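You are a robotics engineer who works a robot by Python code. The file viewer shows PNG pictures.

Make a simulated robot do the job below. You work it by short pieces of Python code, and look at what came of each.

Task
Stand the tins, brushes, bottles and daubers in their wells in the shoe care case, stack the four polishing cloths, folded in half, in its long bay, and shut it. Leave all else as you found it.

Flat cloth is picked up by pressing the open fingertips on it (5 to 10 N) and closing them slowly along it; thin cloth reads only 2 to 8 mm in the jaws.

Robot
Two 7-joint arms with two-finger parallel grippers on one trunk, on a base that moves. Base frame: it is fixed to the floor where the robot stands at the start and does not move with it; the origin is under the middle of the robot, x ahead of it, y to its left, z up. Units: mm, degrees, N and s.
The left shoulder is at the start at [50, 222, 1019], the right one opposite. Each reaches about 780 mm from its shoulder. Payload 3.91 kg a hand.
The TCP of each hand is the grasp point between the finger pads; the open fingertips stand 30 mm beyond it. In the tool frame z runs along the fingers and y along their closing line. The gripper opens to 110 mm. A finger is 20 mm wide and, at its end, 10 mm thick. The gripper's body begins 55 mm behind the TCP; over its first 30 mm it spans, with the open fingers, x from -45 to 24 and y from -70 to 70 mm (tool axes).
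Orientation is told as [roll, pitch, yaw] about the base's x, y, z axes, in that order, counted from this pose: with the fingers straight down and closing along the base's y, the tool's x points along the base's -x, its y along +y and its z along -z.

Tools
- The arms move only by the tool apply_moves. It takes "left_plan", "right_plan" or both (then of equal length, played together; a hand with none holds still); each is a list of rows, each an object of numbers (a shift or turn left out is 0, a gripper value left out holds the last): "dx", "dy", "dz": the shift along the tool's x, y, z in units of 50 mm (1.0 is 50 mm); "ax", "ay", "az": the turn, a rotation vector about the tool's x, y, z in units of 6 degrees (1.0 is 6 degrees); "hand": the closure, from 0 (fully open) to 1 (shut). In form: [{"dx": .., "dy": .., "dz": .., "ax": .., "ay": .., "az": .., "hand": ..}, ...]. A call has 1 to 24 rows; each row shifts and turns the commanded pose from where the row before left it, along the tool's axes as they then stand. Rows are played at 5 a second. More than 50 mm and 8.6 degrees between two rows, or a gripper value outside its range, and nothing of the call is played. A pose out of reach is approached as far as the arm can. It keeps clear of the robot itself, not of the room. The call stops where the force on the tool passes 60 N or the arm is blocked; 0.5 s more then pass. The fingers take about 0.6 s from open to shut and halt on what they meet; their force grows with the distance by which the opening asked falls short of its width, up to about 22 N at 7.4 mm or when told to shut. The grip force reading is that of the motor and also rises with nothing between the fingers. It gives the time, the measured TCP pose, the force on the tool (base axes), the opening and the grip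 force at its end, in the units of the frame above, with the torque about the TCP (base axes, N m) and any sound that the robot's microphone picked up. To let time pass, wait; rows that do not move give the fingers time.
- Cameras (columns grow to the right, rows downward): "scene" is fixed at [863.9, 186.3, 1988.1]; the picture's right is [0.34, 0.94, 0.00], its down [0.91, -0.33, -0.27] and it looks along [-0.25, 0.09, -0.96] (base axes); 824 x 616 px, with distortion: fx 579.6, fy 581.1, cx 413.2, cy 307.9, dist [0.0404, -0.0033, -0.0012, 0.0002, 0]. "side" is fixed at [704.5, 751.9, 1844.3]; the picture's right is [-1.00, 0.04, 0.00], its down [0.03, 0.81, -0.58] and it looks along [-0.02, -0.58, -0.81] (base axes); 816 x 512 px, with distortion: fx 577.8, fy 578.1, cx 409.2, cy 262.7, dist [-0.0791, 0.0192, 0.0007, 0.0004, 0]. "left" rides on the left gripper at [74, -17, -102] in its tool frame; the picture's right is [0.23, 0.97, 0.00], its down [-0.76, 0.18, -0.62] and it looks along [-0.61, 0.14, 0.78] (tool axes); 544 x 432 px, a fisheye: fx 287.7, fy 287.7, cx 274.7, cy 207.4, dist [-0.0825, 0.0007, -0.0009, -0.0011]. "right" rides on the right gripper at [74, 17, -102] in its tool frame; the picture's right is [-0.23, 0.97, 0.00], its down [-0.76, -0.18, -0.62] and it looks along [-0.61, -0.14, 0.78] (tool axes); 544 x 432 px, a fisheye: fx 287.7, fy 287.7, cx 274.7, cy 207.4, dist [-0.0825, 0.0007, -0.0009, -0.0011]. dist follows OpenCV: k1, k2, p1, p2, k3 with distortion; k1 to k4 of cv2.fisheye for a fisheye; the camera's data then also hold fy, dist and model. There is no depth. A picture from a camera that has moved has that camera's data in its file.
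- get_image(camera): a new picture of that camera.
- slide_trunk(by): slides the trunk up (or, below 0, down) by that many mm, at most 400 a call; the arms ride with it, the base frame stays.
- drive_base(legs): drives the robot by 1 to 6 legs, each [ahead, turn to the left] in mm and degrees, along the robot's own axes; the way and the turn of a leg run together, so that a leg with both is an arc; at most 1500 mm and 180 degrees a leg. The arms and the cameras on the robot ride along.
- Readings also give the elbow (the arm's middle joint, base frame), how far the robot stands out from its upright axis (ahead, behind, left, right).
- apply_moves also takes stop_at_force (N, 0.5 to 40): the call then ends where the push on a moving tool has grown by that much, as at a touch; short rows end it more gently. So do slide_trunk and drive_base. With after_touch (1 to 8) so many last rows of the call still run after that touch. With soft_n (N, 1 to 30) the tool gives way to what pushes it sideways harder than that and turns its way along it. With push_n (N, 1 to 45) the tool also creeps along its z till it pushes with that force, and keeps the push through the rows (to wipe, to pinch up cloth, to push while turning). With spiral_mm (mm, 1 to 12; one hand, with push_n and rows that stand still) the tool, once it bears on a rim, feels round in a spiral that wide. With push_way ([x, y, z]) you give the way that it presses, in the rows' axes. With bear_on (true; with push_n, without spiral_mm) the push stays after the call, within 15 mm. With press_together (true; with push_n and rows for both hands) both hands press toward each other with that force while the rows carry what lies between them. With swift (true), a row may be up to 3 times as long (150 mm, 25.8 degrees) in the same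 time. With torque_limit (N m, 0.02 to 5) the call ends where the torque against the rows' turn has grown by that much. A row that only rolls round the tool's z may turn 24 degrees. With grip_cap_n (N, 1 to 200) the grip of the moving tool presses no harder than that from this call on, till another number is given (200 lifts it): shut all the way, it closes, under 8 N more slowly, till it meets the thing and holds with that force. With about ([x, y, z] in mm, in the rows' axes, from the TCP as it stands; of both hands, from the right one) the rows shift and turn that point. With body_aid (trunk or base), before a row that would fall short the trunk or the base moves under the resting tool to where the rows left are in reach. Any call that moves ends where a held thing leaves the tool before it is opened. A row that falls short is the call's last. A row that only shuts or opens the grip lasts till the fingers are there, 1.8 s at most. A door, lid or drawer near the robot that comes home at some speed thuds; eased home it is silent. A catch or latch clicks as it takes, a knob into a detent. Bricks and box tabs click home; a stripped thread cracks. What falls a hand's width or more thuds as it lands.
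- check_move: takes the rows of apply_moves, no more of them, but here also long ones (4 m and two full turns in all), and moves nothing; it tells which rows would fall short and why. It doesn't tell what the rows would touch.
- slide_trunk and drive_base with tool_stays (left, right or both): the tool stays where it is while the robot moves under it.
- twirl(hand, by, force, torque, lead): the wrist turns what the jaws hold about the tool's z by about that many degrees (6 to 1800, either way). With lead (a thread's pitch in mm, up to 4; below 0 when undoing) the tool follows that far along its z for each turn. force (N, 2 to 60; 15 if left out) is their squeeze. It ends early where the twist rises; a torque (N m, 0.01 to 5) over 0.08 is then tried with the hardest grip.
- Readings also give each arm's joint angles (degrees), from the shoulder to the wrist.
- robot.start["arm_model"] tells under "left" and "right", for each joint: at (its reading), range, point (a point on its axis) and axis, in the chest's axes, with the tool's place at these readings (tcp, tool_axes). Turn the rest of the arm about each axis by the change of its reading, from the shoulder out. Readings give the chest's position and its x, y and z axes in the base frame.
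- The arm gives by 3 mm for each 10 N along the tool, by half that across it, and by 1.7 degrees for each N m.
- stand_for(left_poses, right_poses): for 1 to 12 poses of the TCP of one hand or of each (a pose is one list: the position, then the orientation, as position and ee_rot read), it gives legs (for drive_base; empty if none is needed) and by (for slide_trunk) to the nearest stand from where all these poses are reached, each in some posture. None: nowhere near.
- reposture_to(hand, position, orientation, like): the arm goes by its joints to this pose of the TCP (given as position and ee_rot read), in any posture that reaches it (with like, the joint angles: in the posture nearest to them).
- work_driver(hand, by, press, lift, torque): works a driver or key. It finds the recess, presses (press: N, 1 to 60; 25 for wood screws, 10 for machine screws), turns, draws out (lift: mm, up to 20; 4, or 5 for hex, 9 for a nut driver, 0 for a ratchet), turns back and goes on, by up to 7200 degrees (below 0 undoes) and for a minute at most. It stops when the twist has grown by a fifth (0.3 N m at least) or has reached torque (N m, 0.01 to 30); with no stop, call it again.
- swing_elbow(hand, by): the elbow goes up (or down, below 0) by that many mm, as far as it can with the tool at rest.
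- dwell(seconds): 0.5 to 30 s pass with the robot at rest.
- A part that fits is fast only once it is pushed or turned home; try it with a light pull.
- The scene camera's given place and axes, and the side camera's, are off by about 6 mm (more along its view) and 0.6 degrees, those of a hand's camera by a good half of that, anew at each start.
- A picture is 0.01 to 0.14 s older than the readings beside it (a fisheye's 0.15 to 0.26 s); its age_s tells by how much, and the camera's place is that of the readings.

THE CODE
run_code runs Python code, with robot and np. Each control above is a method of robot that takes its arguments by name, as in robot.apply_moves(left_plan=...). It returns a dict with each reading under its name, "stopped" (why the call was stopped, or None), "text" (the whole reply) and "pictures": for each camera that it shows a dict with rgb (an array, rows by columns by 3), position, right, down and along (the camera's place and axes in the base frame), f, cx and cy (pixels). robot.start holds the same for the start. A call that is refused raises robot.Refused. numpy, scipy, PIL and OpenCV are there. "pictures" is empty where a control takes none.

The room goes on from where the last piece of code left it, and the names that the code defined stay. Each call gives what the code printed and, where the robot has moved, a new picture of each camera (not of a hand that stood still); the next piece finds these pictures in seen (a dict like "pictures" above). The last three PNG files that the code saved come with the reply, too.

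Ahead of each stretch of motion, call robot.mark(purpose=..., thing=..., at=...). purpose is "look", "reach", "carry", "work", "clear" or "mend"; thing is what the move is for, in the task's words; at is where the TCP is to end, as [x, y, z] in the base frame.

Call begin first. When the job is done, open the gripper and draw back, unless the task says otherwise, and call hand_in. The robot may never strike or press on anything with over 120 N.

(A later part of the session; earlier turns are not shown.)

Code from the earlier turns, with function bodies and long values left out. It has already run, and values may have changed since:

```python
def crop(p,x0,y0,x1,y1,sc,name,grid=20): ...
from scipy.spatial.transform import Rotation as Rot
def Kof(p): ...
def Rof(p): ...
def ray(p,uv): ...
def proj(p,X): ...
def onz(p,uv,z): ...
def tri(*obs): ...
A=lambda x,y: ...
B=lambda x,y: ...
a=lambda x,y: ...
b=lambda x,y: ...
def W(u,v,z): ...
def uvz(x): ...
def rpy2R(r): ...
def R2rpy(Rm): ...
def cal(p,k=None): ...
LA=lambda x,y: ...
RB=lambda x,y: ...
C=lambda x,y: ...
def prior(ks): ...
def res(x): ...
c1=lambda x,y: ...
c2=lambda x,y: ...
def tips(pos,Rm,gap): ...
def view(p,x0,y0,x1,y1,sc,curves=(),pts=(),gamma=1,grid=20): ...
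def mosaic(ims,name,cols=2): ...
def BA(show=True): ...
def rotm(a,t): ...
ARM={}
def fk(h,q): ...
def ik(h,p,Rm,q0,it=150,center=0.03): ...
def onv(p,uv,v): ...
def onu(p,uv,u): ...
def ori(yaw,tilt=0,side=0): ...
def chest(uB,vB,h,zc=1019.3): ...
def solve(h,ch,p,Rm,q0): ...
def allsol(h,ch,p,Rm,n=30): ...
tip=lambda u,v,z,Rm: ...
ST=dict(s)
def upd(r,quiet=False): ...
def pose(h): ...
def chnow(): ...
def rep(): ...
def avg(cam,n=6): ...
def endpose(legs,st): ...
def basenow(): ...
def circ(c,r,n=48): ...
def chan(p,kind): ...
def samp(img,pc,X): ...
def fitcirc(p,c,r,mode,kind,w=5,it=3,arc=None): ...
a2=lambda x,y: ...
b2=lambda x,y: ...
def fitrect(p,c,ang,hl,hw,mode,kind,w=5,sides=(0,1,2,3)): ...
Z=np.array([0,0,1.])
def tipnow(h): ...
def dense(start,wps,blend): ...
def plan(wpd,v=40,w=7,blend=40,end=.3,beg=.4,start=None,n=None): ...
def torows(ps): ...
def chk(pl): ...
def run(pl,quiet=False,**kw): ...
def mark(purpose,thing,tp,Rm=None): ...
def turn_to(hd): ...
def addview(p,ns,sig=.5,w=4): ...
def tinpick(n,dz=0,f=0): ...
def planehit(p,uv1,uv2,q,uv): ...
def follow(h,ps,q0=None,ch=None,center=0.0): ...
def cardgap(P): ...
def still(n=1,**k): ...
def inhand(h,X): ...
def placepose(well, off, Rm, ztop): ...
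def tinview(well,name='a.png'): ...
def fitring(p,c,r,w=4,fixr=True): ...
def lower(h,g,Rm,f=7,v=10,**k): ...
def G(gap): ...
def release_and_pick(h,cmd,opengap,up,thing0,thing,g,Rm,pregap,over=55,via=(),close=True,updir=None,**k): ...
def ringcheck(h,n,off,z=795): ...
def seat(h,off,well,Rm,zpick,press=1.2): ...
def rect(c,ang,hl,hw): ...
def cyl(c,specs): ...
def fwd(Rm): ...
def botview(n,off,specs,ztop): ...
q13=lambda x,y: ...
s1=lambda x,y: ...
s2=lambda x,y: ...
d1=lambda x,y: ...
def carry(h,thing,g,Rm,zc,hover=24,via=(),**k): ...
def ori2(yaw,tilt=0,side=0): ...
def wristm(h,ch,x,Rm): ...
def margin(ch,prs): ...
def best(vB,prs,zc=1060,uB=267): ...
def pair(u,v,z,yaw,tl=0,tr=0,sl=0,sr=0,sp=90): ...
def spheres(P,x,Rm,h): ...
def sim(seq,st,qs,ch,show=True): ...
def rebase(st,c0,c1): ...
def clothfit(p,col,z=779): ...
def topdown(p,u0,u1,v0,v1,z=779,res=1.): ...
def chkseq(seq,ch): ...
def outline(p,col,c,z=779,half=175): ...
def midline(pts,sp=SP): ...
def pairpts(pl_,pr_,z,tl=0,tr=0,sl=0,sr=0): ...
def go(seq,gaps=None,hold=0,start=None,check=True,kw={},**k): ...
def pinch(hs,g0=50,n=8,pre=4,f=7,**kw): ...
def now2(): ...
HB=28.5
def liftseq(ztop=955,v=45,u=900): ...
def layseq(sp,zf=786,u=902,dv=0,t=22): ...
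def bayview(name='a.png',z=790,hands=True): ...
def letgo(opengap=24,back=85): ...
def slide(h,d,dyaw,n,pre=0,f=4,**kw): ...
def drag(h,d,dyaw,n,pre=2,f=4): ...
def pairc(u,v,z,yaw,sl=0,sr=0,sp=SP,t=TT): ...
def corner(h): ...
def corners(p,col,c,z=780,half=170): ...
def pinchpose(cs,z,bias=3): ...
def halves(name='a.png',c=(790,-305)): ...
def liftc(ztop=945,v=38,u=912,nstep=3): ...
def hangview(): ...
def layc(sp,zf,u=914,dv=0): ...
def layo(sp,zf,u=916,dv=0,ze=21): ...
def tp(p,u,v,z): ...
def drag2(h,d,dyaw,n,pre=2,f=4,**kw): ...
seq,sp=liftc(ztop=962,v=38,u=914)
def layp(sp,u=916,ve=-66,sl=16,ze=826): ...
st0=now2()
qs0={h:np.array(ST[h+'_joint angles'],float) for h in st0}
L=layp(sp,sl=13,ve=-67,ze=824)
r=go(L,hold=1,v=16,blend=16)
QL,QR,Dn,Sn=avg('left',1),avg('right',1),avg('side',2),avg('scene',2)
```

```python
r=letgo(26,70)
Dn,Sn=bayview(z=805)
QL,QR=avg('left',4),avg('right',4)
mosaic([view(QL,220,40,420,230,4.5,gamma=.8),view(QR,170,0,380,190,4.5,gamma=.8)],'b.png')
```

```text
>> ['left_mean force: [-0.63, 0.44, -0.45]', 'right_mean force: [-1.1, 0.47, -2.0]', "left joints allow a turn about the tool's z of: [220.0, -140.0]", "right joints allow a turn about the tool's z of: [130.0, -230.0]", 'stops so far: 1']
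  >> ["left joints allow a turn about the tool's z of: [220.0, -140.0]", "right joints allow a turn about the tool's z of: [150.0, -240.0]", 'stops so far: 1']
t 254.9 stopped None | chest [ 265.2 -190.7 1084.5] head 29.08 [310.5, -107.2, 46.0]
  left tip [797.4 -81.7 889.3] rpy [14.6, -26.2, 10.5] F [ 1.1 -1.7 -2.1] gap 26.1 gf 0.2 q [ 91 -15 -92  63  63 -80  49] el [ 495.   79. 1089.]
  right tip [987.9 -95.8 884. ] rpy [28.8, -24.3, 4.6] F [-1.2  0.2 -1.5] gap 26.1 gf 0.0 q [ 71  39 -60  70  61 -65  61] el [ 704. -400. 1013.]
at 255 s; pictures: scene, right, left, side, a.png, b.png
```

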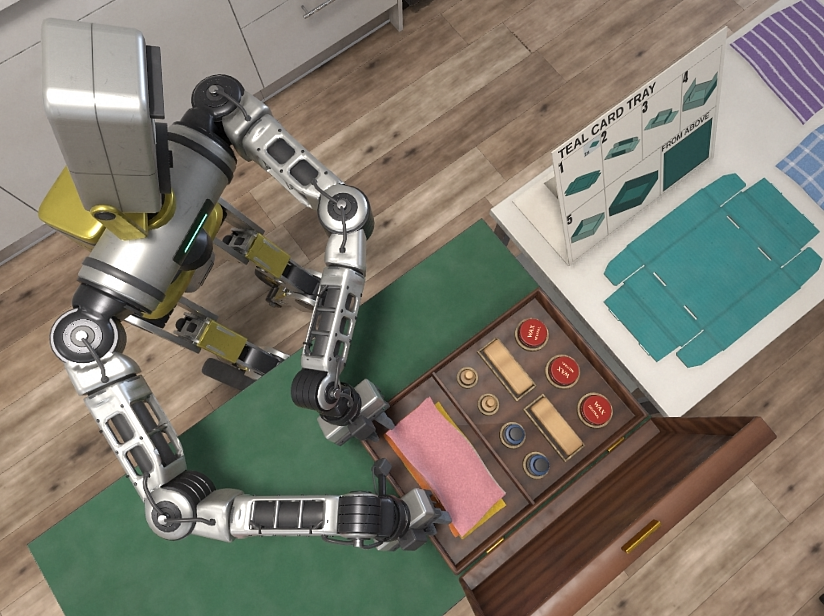

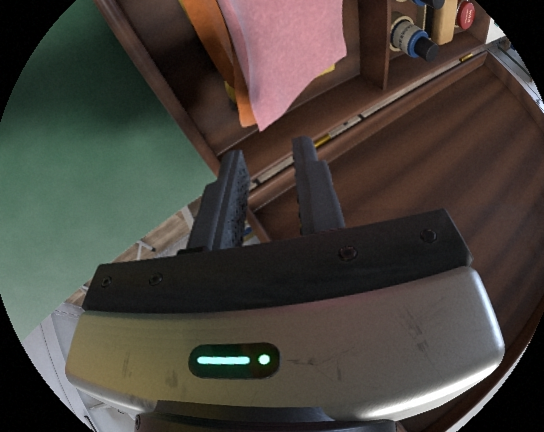

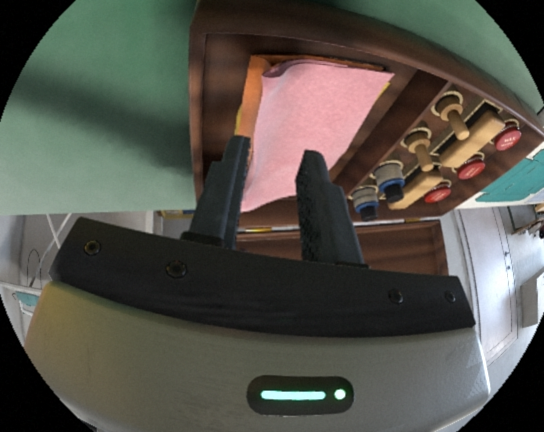

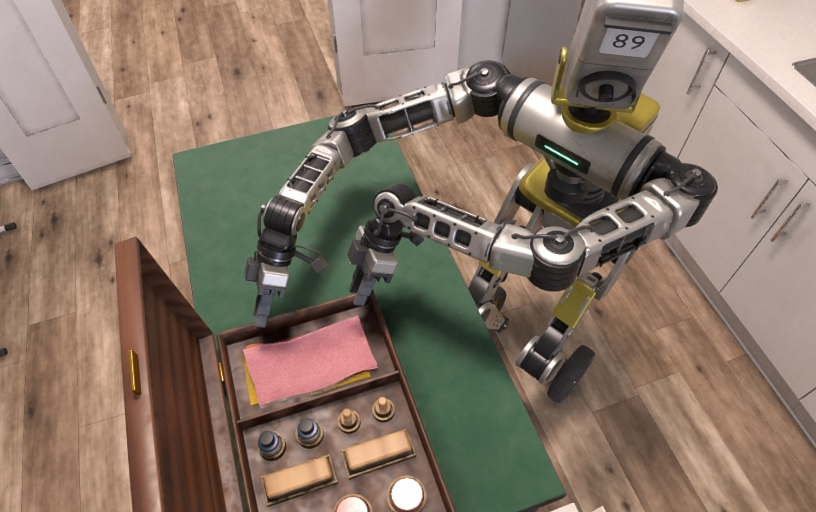

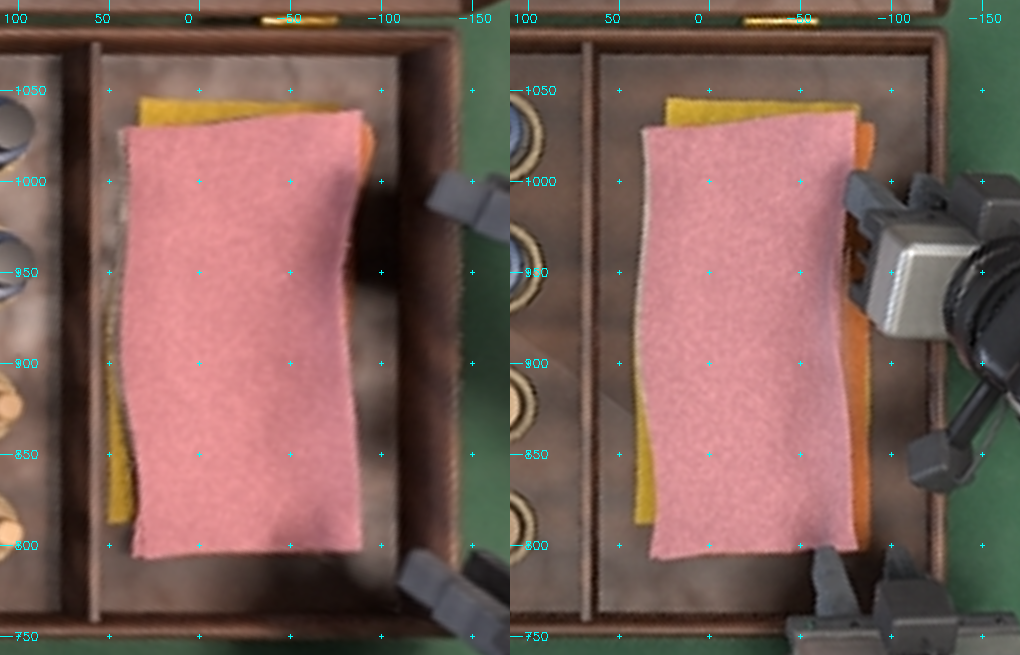

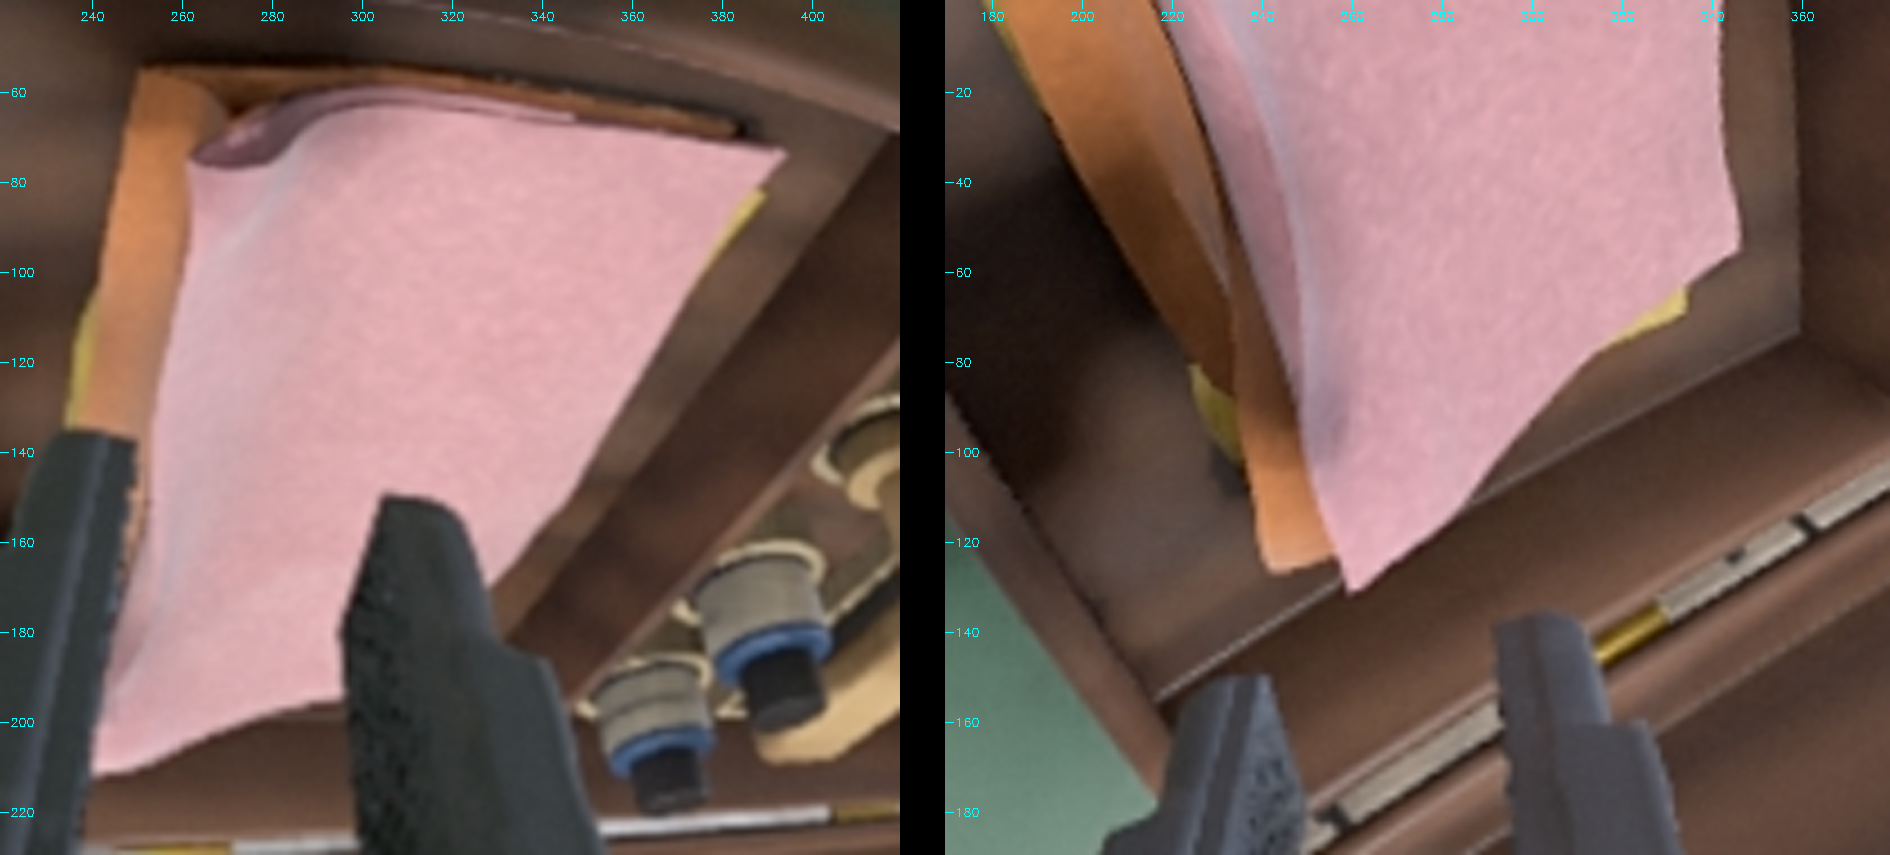

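```python
Dn,Sn=avg('side',6),avg('scene',6)
mosaic([view(Sn,440,280,660,500,4),view(Dn,200,360,460,512,4)],'a.png')
tabS=view(Sn,610,505,675,565,12,grid=10);tabD=view(Dn,105,335,165,405,10.3,grid=10)
mosaic([tabS,tabD],'b.png')
mosaic([view(Sn,475,528,515,562,12,grid=10),view(Sn,596,428,636,462,12,grid=10),view(Dn,205,352,240,392,10.2,grid=10),view(QR,300,110,380,160,8,gamma=.8,grid=10),view(QR,440,35,500,80,9,gamma=.8,grid=10),view(QL,160,205,240,225,6,gamma=.8,grid=10)],'c.png',3)
csn=cal(Sn);print([uvz(onz(csn,p_,0)).round() for p_ in[(0,255),(200,145),(400,28)]])
cd=cal(Dn);print([uvz(onz(cd,p_,900)).round() for p_ in[(684,20),(816,130)]])
```

```text
[array([-592., -805.,    0.]), array([-545.,   -8.,   -0.]), array([-504.,  913.,    0.])]
[array([-392., -683.,  900.]), array([-428., -165.,  900.])]
at 255 s; pictures: b.png, c.png
```

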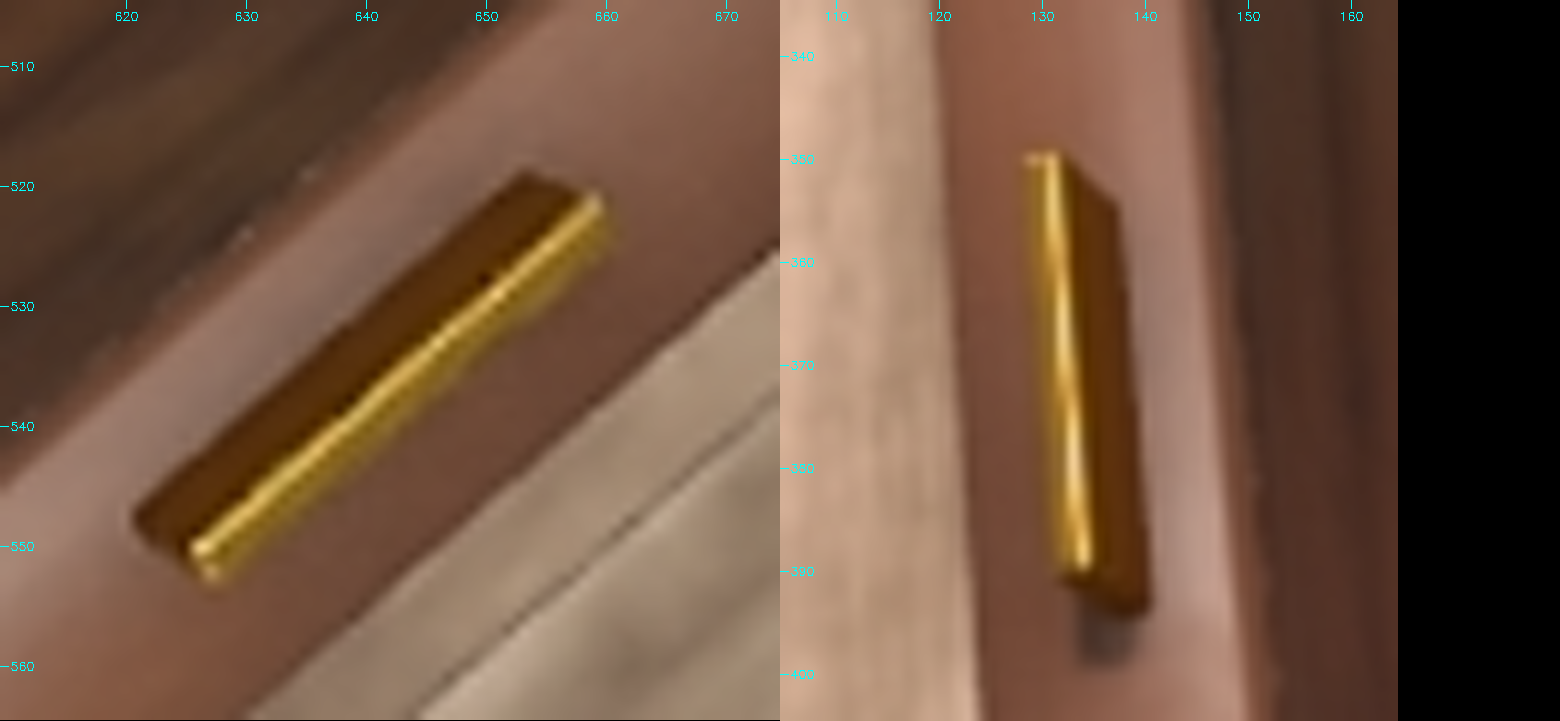

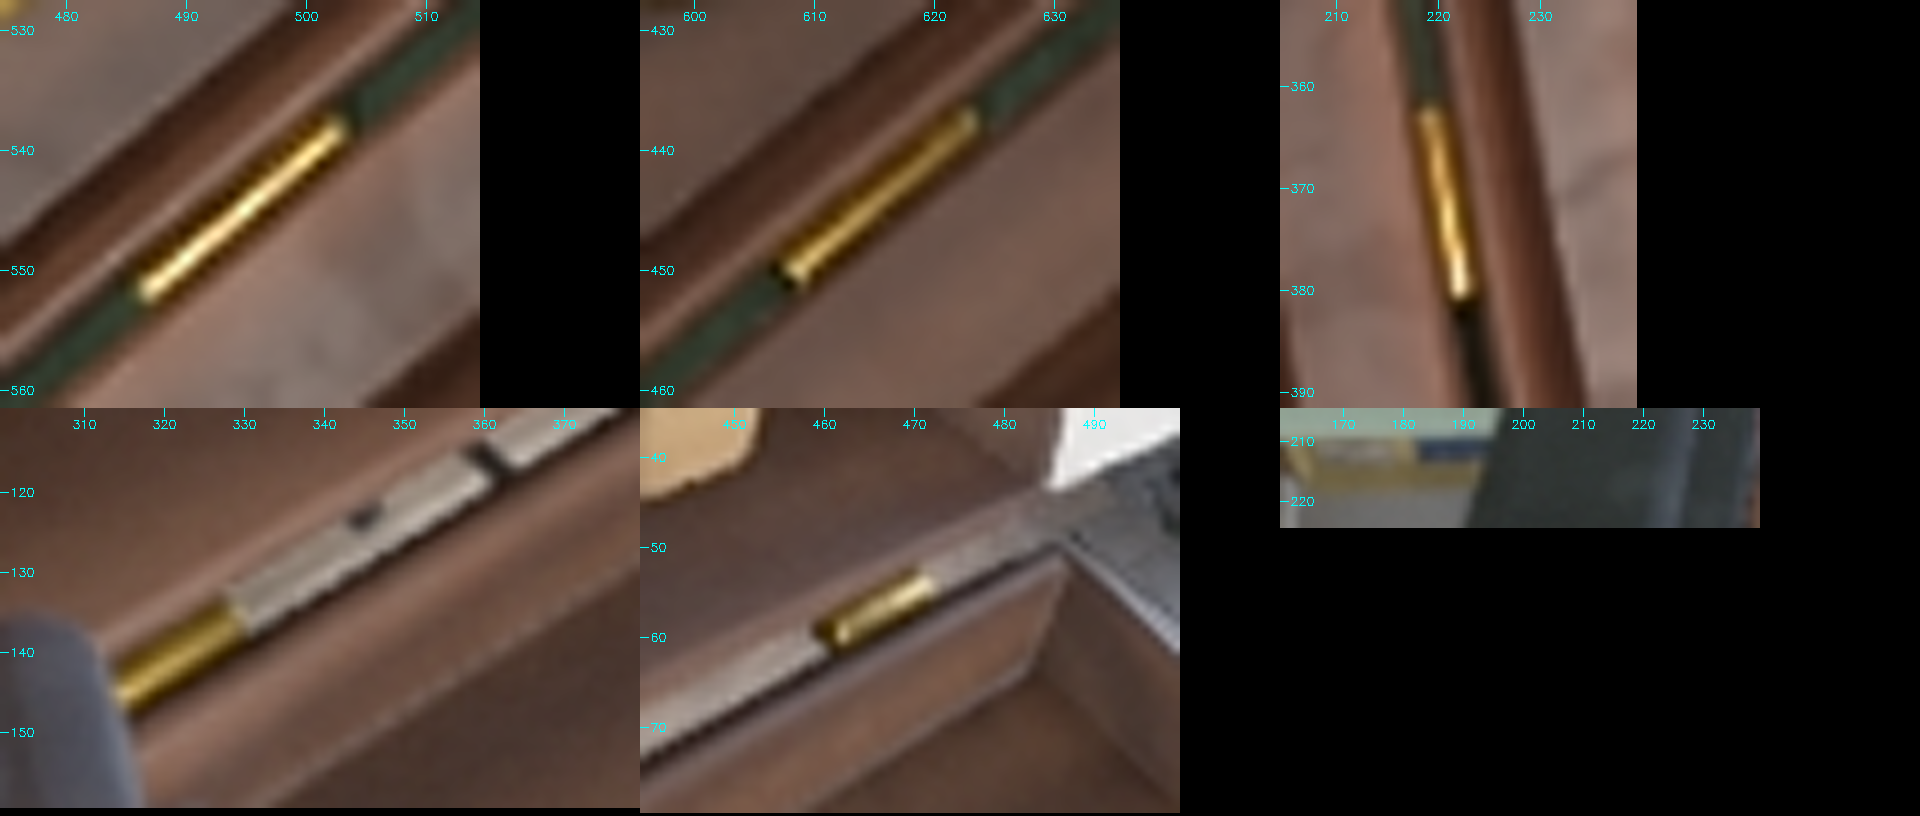

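```python
cl,cr,cd,csn=cal(QL),cal(QR),cal(Dn),cal(Sn)
for nm,obs in {
 'tab top inner, right end':[(csn,(625.3,549.8)),(cd,(131.8,349.3))],
 'tab top inner, left end':[(csn,(658.7,520.3)),(cd,(135,389.8))],
 'tab top outer, right':[(csn,(627.8,553.5)),(cd,(128.2,349.3))],
 'tab top outer, left':[(csn,(661.5,524)),(cd,(131.3,390.3))],
 'tab base inner, right':[(csn,(620,547.3)),(cd,(137.3,354))],
 'tab base inner, left':[(csn,(653.3,518.3)),(cd,(140.6,394))],
 'hinge R left end':[(csn,(503,537.7)),(cd,(222.3,381.2)),(cr,(329.5,135.5))],
 'hinge R right end':[(csn,(486,552)),(cd,(218.7,362))],
 'hinge L left end':[(csn,(623.5,437)),(cr,(472,53.5))],
 'hinge L right end':[(csn,(607.2,450.5)),(cr,(460,60.3))]}.items():
    X,e=tri(*obs);print(nm,uvz(X),e)
mosaic([view(Sn,440,280,660,500,4),view(Dn,200,360,460,512,4)],'a.png')
print(ARM['right']['rng'],ARM['left']['rng'])
x,Rx,P,Ax=fk('right',np.array(ST['right_joint angles']));print(P.round(),x.round(),[np.linalg.norm(P[i]-P[j]).round() for i,j in((1,3),(3,5),(4,5),(5,6))],np.linalg.norm(P[5]-x))
```

```text
tab top inner, right end [1127.2   80.5 1178.1] [array([-0.1, -0.1]), array([-0.2,  0. ])]
tab top inner, left end [1127.4  139.4 1177.3] [array([0., 0.]), array([ 0., -0.])]
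tab top outer, right [1131.6   79.7 1179.4] [array([-0.3, -0.3]), array([-0.4,  0.1])]
tab top outer, left [1132.2  138.9 1178. ] [array([-0.2, -0.2]), array([-0.3,  0.1])]
tab base inner, right [1125.7   80.  1162.6] [array([-0., -0.]), array([-0.1,  0. ])]
tab base inner, left [1126.   139.4 1162.6] [array([0., 0.]), array([ 0., -0.])]
hinge R left end [1084.1  -19.2  830.6] [array([0.2, 0.2]), array([ 0.2, -0.1]), array([-0. , -0.1])]
hinge R right end [1083.7  -59.9  833.4] [array([0.2, 0.3]), array([ 0.4, -0.1])]
hinge L left end [1083.2  281.8  832.7] [array([-0.1, -0.4]), array([-0.1,  0.3])]
hinge L right end [1084.9  239.2  831.2] [array([0.1, 0.6]), array([ 0.3, -0.5])]
[[ -62.  166.]
 [ -19.  143.]
 [-143.  143.]
 [   6.  140.]
 [-160.  160.]
 [-111.  111.]
 [-168.  168.]] [[ -62.  166.]
 [ -19.  143.]
 [-143.  143.]
 [   6.  140.]
 [-160.  160.]
 [-111.  111.]
 [-168.  168.]]
[[  50. -158.    0.]
 [  50. -222.    0.]
 [ 115. -278.  -23.]
 [ 282. -396.  -71.]
 [ 373. -375.  -61.]
 [ 548. -295.  -24.]
 [ 580. -288.  -68.]] [ 660. -272. -176.] [np.float64(298.0), np.float64(289.0), np.float64(196.0), np.float64(55.0)] 190.00002563112832
at 255 s; pictures: none, as the robot has not moved
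```

```python
import os
mosaic([view(Sn,440,280,660,500,4),view(Dn,200,360,460,512,4)],'wells.png')
HU,HZ=1084.,831.;TH0=95.;VT=109.7
def lidpt(th,r,d):
    t=np.radians(th);return np.array([HU-r*np.cos(t)+d*np.sin(t),HZ+r*np.sin(t)+d*np.cos(t)])
RP,DP=345.,15.3
def lidpose(th,phi,roll=0,r=None,d=None,px=2.,pz=-3.5,v=None):
    Rm=ori2(0,90-phi)
    p=lidpt(th,RP if r is None else r,DP if d is None else d);x=W(p[0],VT if v is None else v,p[1])-px*Rm[:,0]-pz*Rm[:,2]
    if roll: Rm=Rm@Rot.from_euler('z',roll,degrees=True).as_matrix()
    return x,Rm
q0=np.array(ST['right_joint angles'],float);rng=ARM['right']['rng']
def trial(hd,vb,zc,p0,p1,roll=0,show=False):
    ch=chest(265.2,vb,hd,zc);cur=rebase({'right':tipnow('right')},chnow(),ch)
    x,Rm=lidpose(TH0,p0,roll)
    pl=plan({'right':[(x-70*Rm[:,2]+10*Z,Rm),(x,Rm)]},start=cur)
    ps=[lidpose(th,p1+(p0-p1)*th/TH0,roll) for th in np.linspace(TH0,0,25)]
    o=follow('right',pl['right_ps']+ps,q0,ch);oa=o[len(pl['right_ps'])-1:]
    Q=np.array([t[0] for t in oa]);e=max(t[1] for t in o);mg=np.minimum(Q-rng[:,0],rng[:,1]-Q).min(0)
    if show:
        for t in oa[::4]+[oa[-1]]: print(t[0].round().astype(int),round(t[1],1),'el',t[2][3].round(),'wr',t[2][5].round())
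    return e,mg.round().astype(int),Q[0].round().astype(int),Q[-1].round().astype(int)
for hd,vb in((55,-190.7),(65,-190.7),(75,-190.7),(90,-190.7),(90,-60)):
    for zc_ in(1085,1160,1235):
        for p0 in(15,30,45):
            e,mg,qa,qb=trial(hd,vb,zc_,p0,25)
            if e<3: print(hd,vb,zc_,p0,'mg',mg,qa,qb)
```

```text
65 -190.7 1085 15 mg [ 42  46  11  25 103   0  18] [102  40 -74  31  13 -64  59] [ 100   27 -132  107   53 -108  150]
65 -190.7 1160 15 mg [ 54  44  13  30 112   0  17] [ 92  46 -74  42  11 -66  68] [  86   25 -130   97   44 -106  151]
65 -190.7 1160 30 mg [ 58  45  16   6 112   0  18] [102  32 -72  12  25 -61  49] [  84   26 -127   97   42 -108  150]
65 -190.7 1235 15 mg [ 70  42  18  35 122   0  18] [ 83  48 -74  45   8 -64  77] [  72   23 -125   84   35 -103  150]
65 -190.7 1235 30 mg [ 75  43  23  24 124   0  21] [ 90  42 -71  30  24 -64  60] [  69   24 -120   84   31 -105  147]
75 -190.7 1085 15 mg [ 24  55   0  18 100   0  10] [ 99  61 -68  50  10 -72  57] [ 106   36 -142  116   56 -107  158]
75 -190.7 1085 30 mg [ 26  56   3  18 100   0  11] [110  49 -69  24  20 -71  43] [ 105   37 -140  116   55 -108  157]
75 -190.7 1160 15 mg [ 39  53   3  21 108   0   7] [ 87  66 -68  57  11 -71  68] [  91   34 -139  106   49 -105  161]
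75 -190.7 1160 30 mg [ 43  55   7  21 109   0   9] [ 96  59 -67  43  22 -74  53] [  89   36 -136  106   47 -107  159]
75 -190.7 1235 15 mg [ 58  51   9  25 117   0   8] [ 77  67 -69  60  10 -68  79] [  76   32 -133   93   41 -103  160]
75 -190.7 1235 30 mg [ 65  53  15  25 120   0  10] [ 84  64 -66  50  24 -71  63] [  73   34 -128   93   37 -105  158]
75 -190.7 1235 45 mg [ 70  55  20  16 121   0  13] [ 96  52 -65  22  33 -71  44] [  69   36 -123   93   33 -107  155]
90 -190.7 1085 15 mg [  0  15  84   6 101   0   0] [ 88  86 -55  63  11 -74  53] [ -62  128   19  128   56 -105  168]
90 -190.7 1085 30 mg [  0  15  86   6 101   0   0] [105  75 -53  45  10 -80  37] [ -62  128   19  128   56 -106  168]
at 255 s; pictures: none, as the robot has not moved
```

```python
for roll in(0,-179,179):
  for hd in(58,62,66):
    for zc_ in(1160,1225):
        for p0,p1 in((25,25),(25,35),(30,35),(20,30)) if roll==0 else ((25,20),(25,30)):
            e,mg,qa,qb=trial(hd,-190.7,zc_,p0,p1,roll)
            if e<3: print(roll,hd,zc_,p0,p1,'mg',mg,qa,qb)
trial(64,-190.7,1215,30,35,0,True)
print(os.getcwd())
```

```text
0 58 1225 20 30 mg [ 76  40  31  13 127   0  31] [ 90  27 -76  19  15 -55  69] [  68   21 -112   82   27 -102  137]
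0 62 1160 25 25 mg [ 60  42  17   9 114   0  21] [ 99  30 -73  15  22 -59  55] [  84   23 -126   95   41 -107  147]
0 62 1160 25 35 mg [ 64  49  28   9 114   0  29] [ 99  30 -73  15  22 -59  55] [  81   31 -115   98   40 -104  139]
0 62 1160 20 30 mg [ 61  45  22  23 114   0  24] [ 95  36 -74  29  16 -62  62] [  83   26 -121   97   41 -105  144]
0 62 1225 25 25 mg [ 74  40  22  23 123   0  23] [ 90  37 -73  29  20 -61  64] [  71   21 -121   83   31 -105  145]
0 62 1225 25 35 mg [ 76  48  35  23 125   0  31] [ 90  37 -73  29  20 -61  64] [  67   29 -108   89   28 -102  137]
0 62 1225 30 35 mg [ 72  48  37   9 125   0  32] [ 94  31 -72  15  25 -58  56] [  66   29 -106   89   27 -102  136]
0 62 1225 20 30 mg [ 75  44  27  29 124   0  26] [ 88  39 -74  35  14 -62  70] [  70   25 -116   86   31 -103  142]
0 66 1160 25 25 mg [ 56  46  14  26 112   0  17] [ 97  43 -72  32  20 -67  58] [  86   27 -129   98   43 -107  151]
0 66 1160 25 35 mg [ 60  54  25  26 112   0  25] [ 97  43 -72  32  20 -67  58] [  83   35 -118  102   42 -104  143]
0 66 1160 30 35 mg [ 61  54  26  14 112   0  25] [100  37 -71  20  24 -65  51] [  82   35 -117  102   41 -105  143]
0 66 1160 20 30 mg [ 56  50  18  29 112   0  20] [ 94  46 -72  39  16 -67  63] [  85   31 -125  100   43 -105  148]
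0 66 1225 25 25 mg [ 70  44  19  32 121   0  18] [ 88  47 -72  39  19 -65  66] [  72   25 -124   87   34 -105  150]
0 66 1225 25 35 mg [ 76  52  32  32 123   0  27] [ 88  47 -72  39  19 -65  66] [  69   33 -111   92   31 -102  141]
0 66 1225 30 35 mg [ 75  53  34  26 123   0  28] [ 91  44 -71  32  24 -65  60] [  67   34 -109   92   30 -102  140]
0 66 1225 20 30 mg [ 71  48  24  32 121   0  22] [ 86  49 -73  44  14 -65  71] [  72   29 -119   90   34 -103  146]
-179 66 1225 25 20 mg [ 62  40  13  33 119   0  62] [  99   47 -102   39   38  -62 -106] [  74   21 -130   84   37 -106  -25]
-179 66 1225 25 30 mg [ 62  48  25  32 122   0  62] [  99   47 -102   39   38  -62 -106] [  71   29 -118   90   32 -103  -34]
[ 93  38 -72  25  24 -63  57] 0.0 el [ 745.  -95. 1236.] wr [ 943.  110. 1283.]
[ 89  50 -72  60  24 -83  68] 0.0 el [ 771. -151. 1217.] wr [ 873.  110. 1287.]
[  85   54  -72   84   25 -100   80] 0.0 el [ 776. -171. 1204.] wr [ 781.  110. 1270.]
[  79   52  -73   99   26 -111   92] 0.0 el [ 773. -166. 1183.] wr [ 699.  110. 1228.]
[  89   48  -99  106   38 -111  116] 0.0 el [ 767. -142. 1209.] wr [ 632.  110. 1164.]
[  82   40 -105  105   36 -111  130] 0.0 el [ 751. -110. 1175.] wr [ 586.  110. 1085.]
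[  71   33 -108   96   32 -105  137] 0.0 el [ 727.  -89. 1127.] wr [564. 110. 995.]
[  69   32 -109   92   31 -103  139] 0.0 el [ 720.  -86. 1114.] wr [563. 110. 972.]
/workdir/runs/start0
at 255 s; pictures: none, as the robot has not moved
```

```python
from scipy.interpolate import PchipInterpolator as PC
def mkphi(p0,pm,p1): return PC([0,25,55,95],[p1,(p1+pm)/2+2,pm,p0])
for hd,zc_,ph in((64,1225,(30,50,32)),(64,1225,(30,45,30)),(66,1230,(33,52,33)),(62,1230,(28,48,30))):
    f=mkphi(*ph);ch=chest(265.2,-190.7,hd,zc_)
    x,Rm=tipnow('right');cur={'right':(x+(zc_-chnow()[0][2])*Z,Rm)}
    # turn with the tool at rest
    q=q0.copy()
    for h_ in np.linspace(29,hd,10): q=follow('right',[cur['right']],q,chest(265.2,-190.7,h_,zc_))[0][0]
    xg,Rg=lidpose(TH0,float(f(TH0)))
    pl=plan({'right':[(xg-80*Rg[:,2]+5*Z,Rg),(xg,Rg)]},start=cur)
    ths=np.linspace(TH0,0,20);ps=[lidpose(th,float(f(th))) for th in ths]
    o=follow('right',pl['right_ps']+ps,q,ch);print(hd,zc_,ph,'after turn',q.round(),'emax',round(max(t[1] for t in o),1))
    for th,t in list(zip(ths,o[len(pl['right_ps']):]))[::3]+[(0,o[-1])]: print('   ',round(th),round(float(f(th))),t[0].round().astype(int),round(t[1],1),'el',t[2][3].round(),'wr',t[2][5].round())
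    print(chkseq([cur,{'right':(xg-80*Rg[:,2],Rg)}]+[{'right':p_} for p_ in ps],ch))
```

```text
64 1225 (30, 50, 32) after turn [ 46. 107. -63. 100.  82. -39.  75.] emax 0.1
    95 30 [ 88  37 -53  26  10 -64  55] 0.0 el [ 744.  -92. 1228.] wr [ 943.  110. 1283.]
    80 42 [ 81  44 -47  56  19 -91  57] 0.0 el [ 761. -127. 1204.] wr [ 879.  110. 1319.]
    65 49 [  74   46  -44   76   25 -108   65] 0.0 el [ 764. -141. 1179.] wr [ 810.  110. 1314.]
    50 50 [  76   51  -61   92   39 -111   87] 0.0 el [ 772. -164. 1186.] wr [ 735.  110. 1272.]
    35 46 [  76   50  -76  103   40 -111  106] 0.0 el [ 769. -158. 1179.] wr [ 662.  110. 1199.]
    20 41 [  69   44  -86  105   32 -111  120] 0.0 el [ 753. -134. 1146.] wr [ 604.  110. 1108.]
    5 35 [  61   35  -94   95   21 -109  129] 0.0 el [ 723. -111. 1099.] wr [ 565.  110. 1001.]
    0 32 [  58   32  -97   89   18 -107  132] 0.0 el [ 709. -104. 1082.] wr [556. 110. 963.]
right hand would fall short: row 16, 17, 18, 19, 20, 21, 22 (row 16: the arm would meet the other arm; short by 31.0 mm and 2.0 degrees; another posture of the arm reaches the last pose; with body_aid the robot looks for a place from which the rows are in reach)
64 1225 (30, 45, 30) after turn [ 46. 107. -63. 100.  82. -39.  75.] emax 0.0
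    95 30 [ 88  37 -53  26  10 -64  55] 0.0 el [ 744.  -92. 1228.] wr [ 943.  110. 1283.]
    80 39 [ 80  45 -48  59  17 -91  59] 0.0 el [ 763. -133. 1199.] wr [ 872.  110. 1311.]
    65 44 [  73   47  -46   79   22 -107   68] 0.0 el [ 765. -147. 1175.] wr [ 798.  110. 1302.]
    50 45 [  76   52  -64   95   35 -111   89] 0.0 el [ 772. -165. 1185.] wr [ 722.  110. 1259.]
    35 42 [  79   50  -82  104   38 -111  109] 0.0 el [ 769. -154. 1187.] wr [ 651.  110. 1188.]
    20 38 [  73   43  -93  104   32 -111  123] 0.0 el [ 752. -126. 1156.] wr [ 596.  110. 1098.]
    5 32 [  64   34 -100   94   23 -109  133] 0.0 el [ 721. -101. 1108.] wr [560. 110. 994.]
    0 30 [  61   30 -102   88   20 -107  135] 0.0 el [ 707.  -94. 1090.] wr [552. 110. 956.]
right hand would fall short: row 15, 16, 17, 18, 19, 20, 21, 22 (row 15: the arm would meet the other arm; short by 15.0 mm and 1.0 degrees; another posture of the arm reaches the last pose; with body_aid the robot looks for a place from which the rows are in reach)
66 1230 (33, 52, 33) after turn [ 46. 111. -65. 101.  84. -36.  75.] emax 0.1
    95 33 [ 87  39 -49  27  10 -66  52] 0.0 el [ 748.  -88. 1231.] wr [ 949.  110. 1293.]
    80 44 [ 80  46 -44  57  19 -93  55] 0.0 el [ 764. -123. 1205.] wr [ 885.  110. 1326.]
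    65 51 [  72   48  -40   77   25 -109   64] 0.0 el [ 766. -138. 1179.] wr [ 816.  110. 1319.]
    50 52 [  74   55  -59   94   41 -111   87] 0.0 el [ 775. -164. 1189.] wr [ 741.  110. 1276.]
    35 48 [  73   53  -73  105   41 -111  106] 0.0 el [ 772. -158. 1179.] wr [ 666.  110. 1203.]
    20 43 [  66   47  -83  106   32 -111  119] 0.0 el [ 756. -135. 1145.] wr [ 607.  110. 1112.]
    5 36 [  58   38  -91   97   20 -109  129] 0.0 el [ 726. -112. 1098.] wr [ 567.  110. 1004.]
    0 33 [  55   34  -94   91   17 -107  131] 0.0 el [ 712. -105. 1082.] wr [559. 110. 966.]
right hand would fall short: row 16, 17, 18, 19, 20, 21, 22 (row 16: the arm would meet the other arm; short by 15.0 mm and 1.0 degrees; another posture of the arm reaches the last pose; with body_aid the robot looks for a place from which the rows are in reach)
62 1230 (28, 48, 30) after turn [ 47. 103. -60.  99.  80. -42.  75.] emax 0.1
    95 28 [ 88  33 -56  23   9 -61  57] 0.0 el [ 737.  -92. 1233.] wr [ 939.  110. 1277.]
    80 40 [ 82  42 -51  55  19 -89  59] 0.0 el [ 758. -133. 1209.] wr [ 874.  110. 1313.]
    65 47 [  75   44  -48   75   24 -106   67] 0.0 el [ 761. -147. 1185.] wr [ 805.  110. 1309.]
    50 48 [  74   47  -60   91   34 -111   86] 0.0 el [ 766. -164. 1181.] wr [ 730.  110. 1267.]
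    35 44 [  75   46  -77  102   36 -111  106] 0.0 el [ 763. -158. 1177.] wr [ 656.  110. 1194.]
    20 39 [  69   40  -88  102   29 -111  119] 0.0 el [ 746. -135. 1145.] wr [ 599.  110. 1102.]
    5 33 [  60   31  -96   92   19 -109  129] 0.0 el [ 713. -112. 1097.] wr [560. 110. 995.]
    0 30 [  57   28  -98   85   15 -107  131] 0.0 el [ 699. -106. 1081.] wr [552. 110. 956.]
right hand would fall short: row 15, 16, 17, 18, 19, 20, 21, 22 (row 15: the arm would meet the other arm; short by 22.0 mm and 1.0 degrees; another posture of the arm reaches the last pose; with body_aid the robot looks for a place from which the rows are in reach)
at 255 s; pictures: scene, side
```

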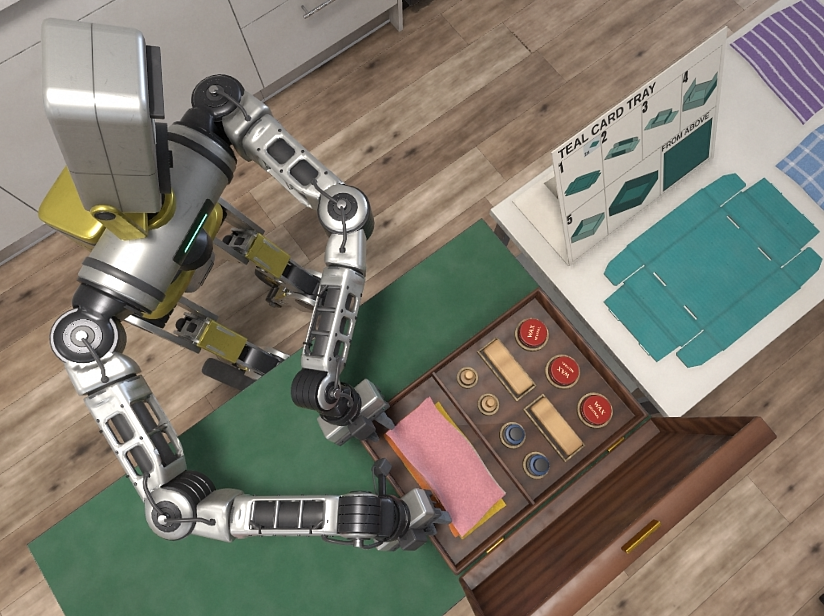

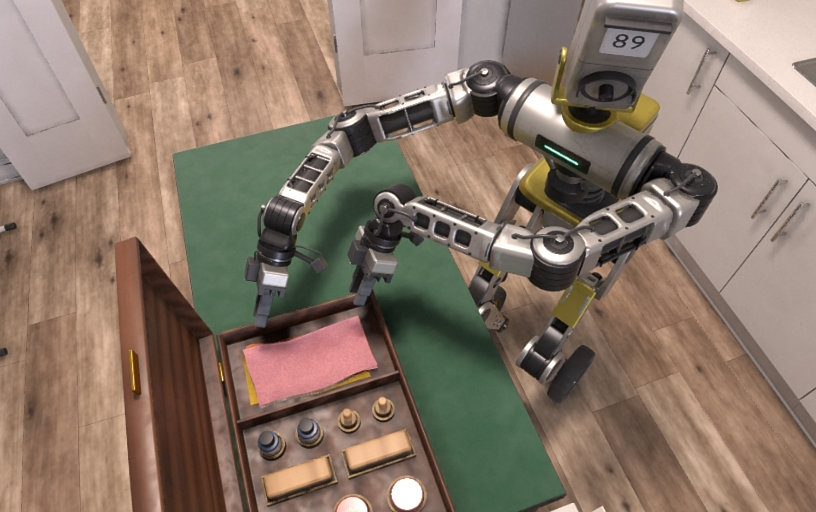

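View /workdir/runs/start0/wells.png

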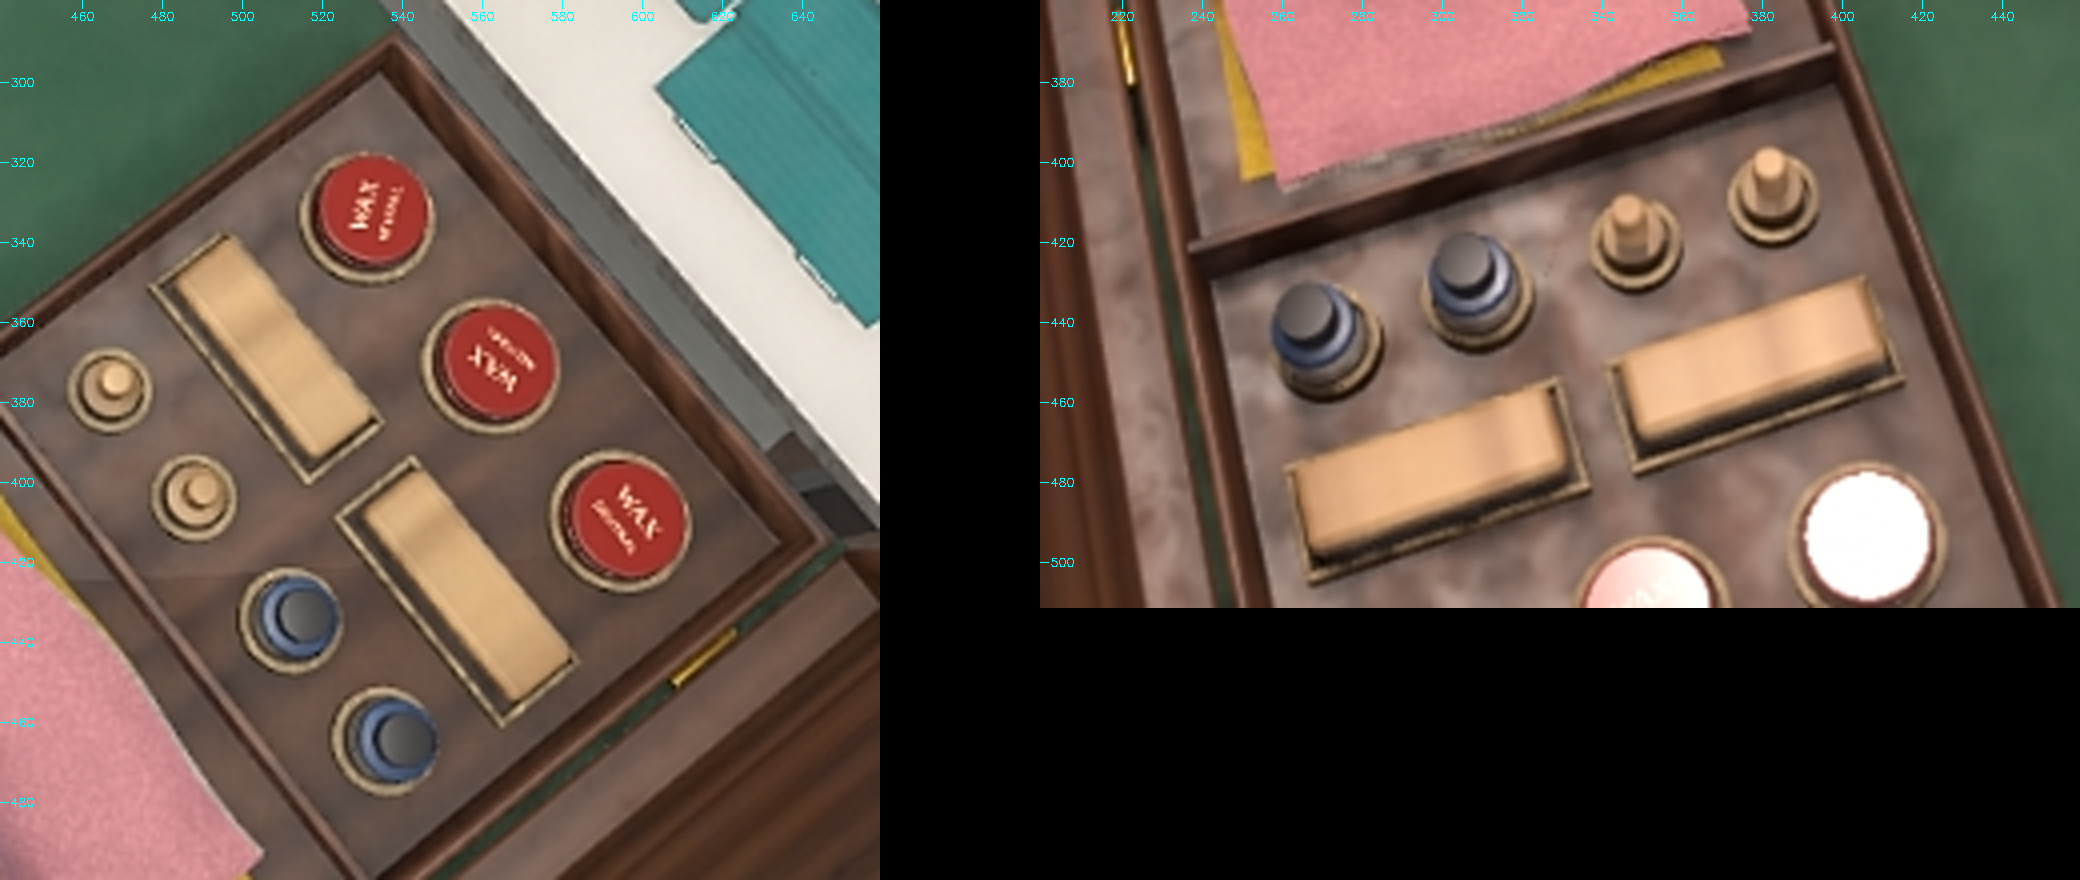

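```python
ql0=np.array(ST['left_joint angles'],float)
for hd,zc_,ph in((-20,1225,(25,40,25)),(-28,1225,(30,42,25)),(-28,1170,(25,40,25)),(-36,1225,(35,45,25)),(-36,1170,(30,42,25))):
    f=mkphi(*ph);ch=chest(265.2,-190.7,hd,zc_)
    xg,Rg=lidpose(TH0,float(f(TH0)))
    cur=rebase({'left':tipnow('left')},chnow(),ch)
    pl=plan({'left':[(xg-80*Rg[:,2]+5*Z,Rg),(xg,Rg)]},start=cur)
    ths=np.linspace(TH0,0,20);ps=[lidpose(th,float(f(th))) for th in ths]
    o=follow('left',pl['left_ps']+ps,ql0,ch);print(hd,zc_,ph,'emax',round(max(t[1] for t in o),1),'card',round(min(cardgap(t[2]) for t in o)))
    for th,t in list(zip(ths,o[len(pl['left_ps']):]))[::3]+[(0,o[-1])]: print('   ',round(th),round(float(f(th))),t[0].round().astype(int),round(t[1],1),'el',t[2][3].round(),'wr',t[2][5].round())
    print(chkseq([{'left':(xg-80*Rg[:,2],Rg)}]+[{'left':p_} for p_ in ps],ch))
```

```text
-20 1225 (25, 40, 25) emax 0.0 card 233
    95 25 [ 94  53 -88  44  69 -32  21] 0.0 el [ 649.  146. 1240.] wr [ 934.  110. 1267.]
    80 34 [100  69 -90  75  63 -50  34] 0.0 el [ 596.  214. 1246.] wr [ 860.  110. 1296.]
    65 39 [101  83 -90  98  61 -59  41] 0.0 el [ 542.  256. 1236.] wr [ 785.  110. 1288.]
    50 40 [ 98  96 -93 117  55 -58  51] 0.0 el [ 480.  285. 1223.] wr [ 709.  110. 1245.]
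    35 37 [  92  107 -104  131   34  -50   66] 0.0 el [ 424.  297. 1218.] wr [ 639.  110. 1173.]
    20 33 [  93  110 -128  134   -3  -45   92] 0.0 el [ 406.  298. 1209.] wr [ 585.  110. 1083.]
    5 27 [  78   90 -143  123  -40  -62  134] 0.0 el [ 499.  277. 1207.] wr [550. 110. 977.]
    0 25 [  69   80 -143  116  -43  -70  144] 0.0 el [ 538.  257. 1188.] wr [544. 110. 940.]
every row is in reach
-28 1225 (30, 42, 25) emax 66.1 card 252
    95 30 [ 97  66 -88  50  71 -40  19] 0.0 el [ 660.  150. 1243.] wr [ 943.  110. 1283.]
    80 37 [102  81 -89  78  65 -56  30] 0.0 el [ 606.  210. 1239.] wr [ 868.  110. 1306.]
    65 41 [103  95 -89 101  64 -64  37] 0.0 el [ 548.  249. 1224.] wr [ 791.  110. 1294.]
    50 42 [100 109 -92 120  58 -61  45] 0.0 el [ 479.  273. 1210.] wr [ 714.  110. 1251.]
    35 38 [  98  123 -106  134   40  -50   56] 0.0 el [ 409.  279. 1200.] wr [ 642.  110. 1178.]
    20 34 [ 105  134 -133  136    7  -40   68] 0.1 el [ 357.  268. 1161.] wr [ 586.  110. 1086.]
    5 28 [ 110  143 -143  127    2  -23   61] 41.7 el [ 316.  247. 1130.] wr [ 563.  143. 1021.]
    0 25 [ 111  143 -143  122   10  -18   53] 66.1 el [ 317.  247. 1129.] wr [ 565.  160. 1010.]
every row is in reach
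-28 1170 (25, 40, 25) emax 31.5 card 221
    95 25 [101  66 -86  52  67 -41  19] 0.0 el [ 657.  153. 1198.] wr [ 934.  110. 1267.]
    80 34 [107  80 -86  78  64 -60  27] 0.0 el [ 609.  207. 1192.] wr [ 860.  110. 1296.]
    65 39 [109  93 -85  99  65 -70  34] 0.0 el [ 557.  244. 1173.] wr [ 785.  110. 1288.]
    50 40 [107 108 -87 119  63 -70  41] 0.0 el [ 489.  270. 1150.] wr [ 709.  110. 1245.]
    35 37 [105 124 -98 136  51 -59  48] 0.0 el [ 408.  278. 1130.] wr [ 639.  110. 1173.]
    20 33 [ 106  137 -120  140   26  -44   54] 6.7 el [ 343.  264. 1104.] wr [ 589.  116. 1081.]
    5 27 [ 109  143 -143  134  -13  -31   75] 8.5 el [ 314.  249. 1081.] wr [552. 117. 986.]
    0 25 [ 108  143 -143  130  -12  -24   75] 31.5 el [ 313.  250. 1085.] wr [553. 135. 973.]
every row is in reach
-36 1225 (35, 45, 25) emax 57.1 card 253
    95 35 [101  77 -88  52  72 -48  14] 0.0 el [ 672.  142. 1242.] wr [ 953.  110. 1299.]
    80 41 [105  92 -87  80  67 -63  24] 0.0 el [ 618.  196. 1228.] wr [ 878.  110. 1318.]
    65 44 [106 107 -86 102  66 -70  31] 0.0 el [ 556.  233. 1208.] wr [ 799.  110. 1303.]
    50 45 [105 122 -91 121  63 -67  37] 0.0 el [ 480.  253. 1189.] wr [ 721.  110. 1259.]
    35 41 [ 105  139 -105  135   48  -54   42] 0.0 el [ 395.  249. 1166.] wr [ 647.  110. 1184.]
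    20 35 [  92  143 -126  137    3  -34   77] 0.0 el [ 365.  249. 1207.] wr [ 589.  110. 1089.]
    5 28 [  97  143 -143  126  -30  -26  100] 30.7 el [ 364.  246. 1182.] wr [ 567.  128. 1013.]
    0 25 [  98  143 -143  122  -28  -20   98] 57.1 el [ 365.  245. 1176.] wr [ 573.  142. 1004.]
left hand would fall short: row 20, 21 (row 20: joint 2, 3 at its end (1 is at the shoulder); short by 22.0 mm and 2.0 degrees; another posture of the arm reaches the last pose; with body_aid the robot looks for a place from which the rows are in reach)
-36 1170 (30, 42, 25) emax 22.6 card 226
    95 30 [106  77 -85  54  68 -50  14] 0.0 el [ 670.  143. 1195.] wr [ 943.  110. 1283.]
    80 37 [110  91 -83  79  64 -68  22] 0.0 el [ 623.  192. 1178.] wr [ 868.  110. 1306.]
    65 41 [111 104 -82 101  66 -77  29] 0.0 el [ 568.  227. 1153.] wr [ 791.  110. 1294.]
    50 42 [111 120 -85 120  66 -76  34] 0.0 el [ 495.  249. 1124.] wr [ 714.  110. 1251.]
    35 38 [112 139 -95 136  57 -65  36] 0.0 el [ 402.  245. 1091.] wr [ 642.  110. 1178.]
    20 34 [  75  143 -110  140    6  -29   87] 8.2 el [ 372.  246. 1221.] wr [ 591.  118. 1084.]
    5 28 [  92  143 -142  133  -40  -35  110] 0.0 el [ 361.  248. 1147.] wr [551. 110. 978.]
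    0 25 [  93  143 -143  129  -42  -30  111] 22.6 el [ 362.  247. 1141.] wr [555. 123. 965.]
left hand would fall short: row 21 (row 21: joint 2, 3 at its end (1 is at the shoulder); short by 14.0 mm and 1.0 degrees; another posture of the arm reaches the last pose; with body_aid the robot looks for a place from which the rows are in reach)
at 255 s; pictures: scene, side
```

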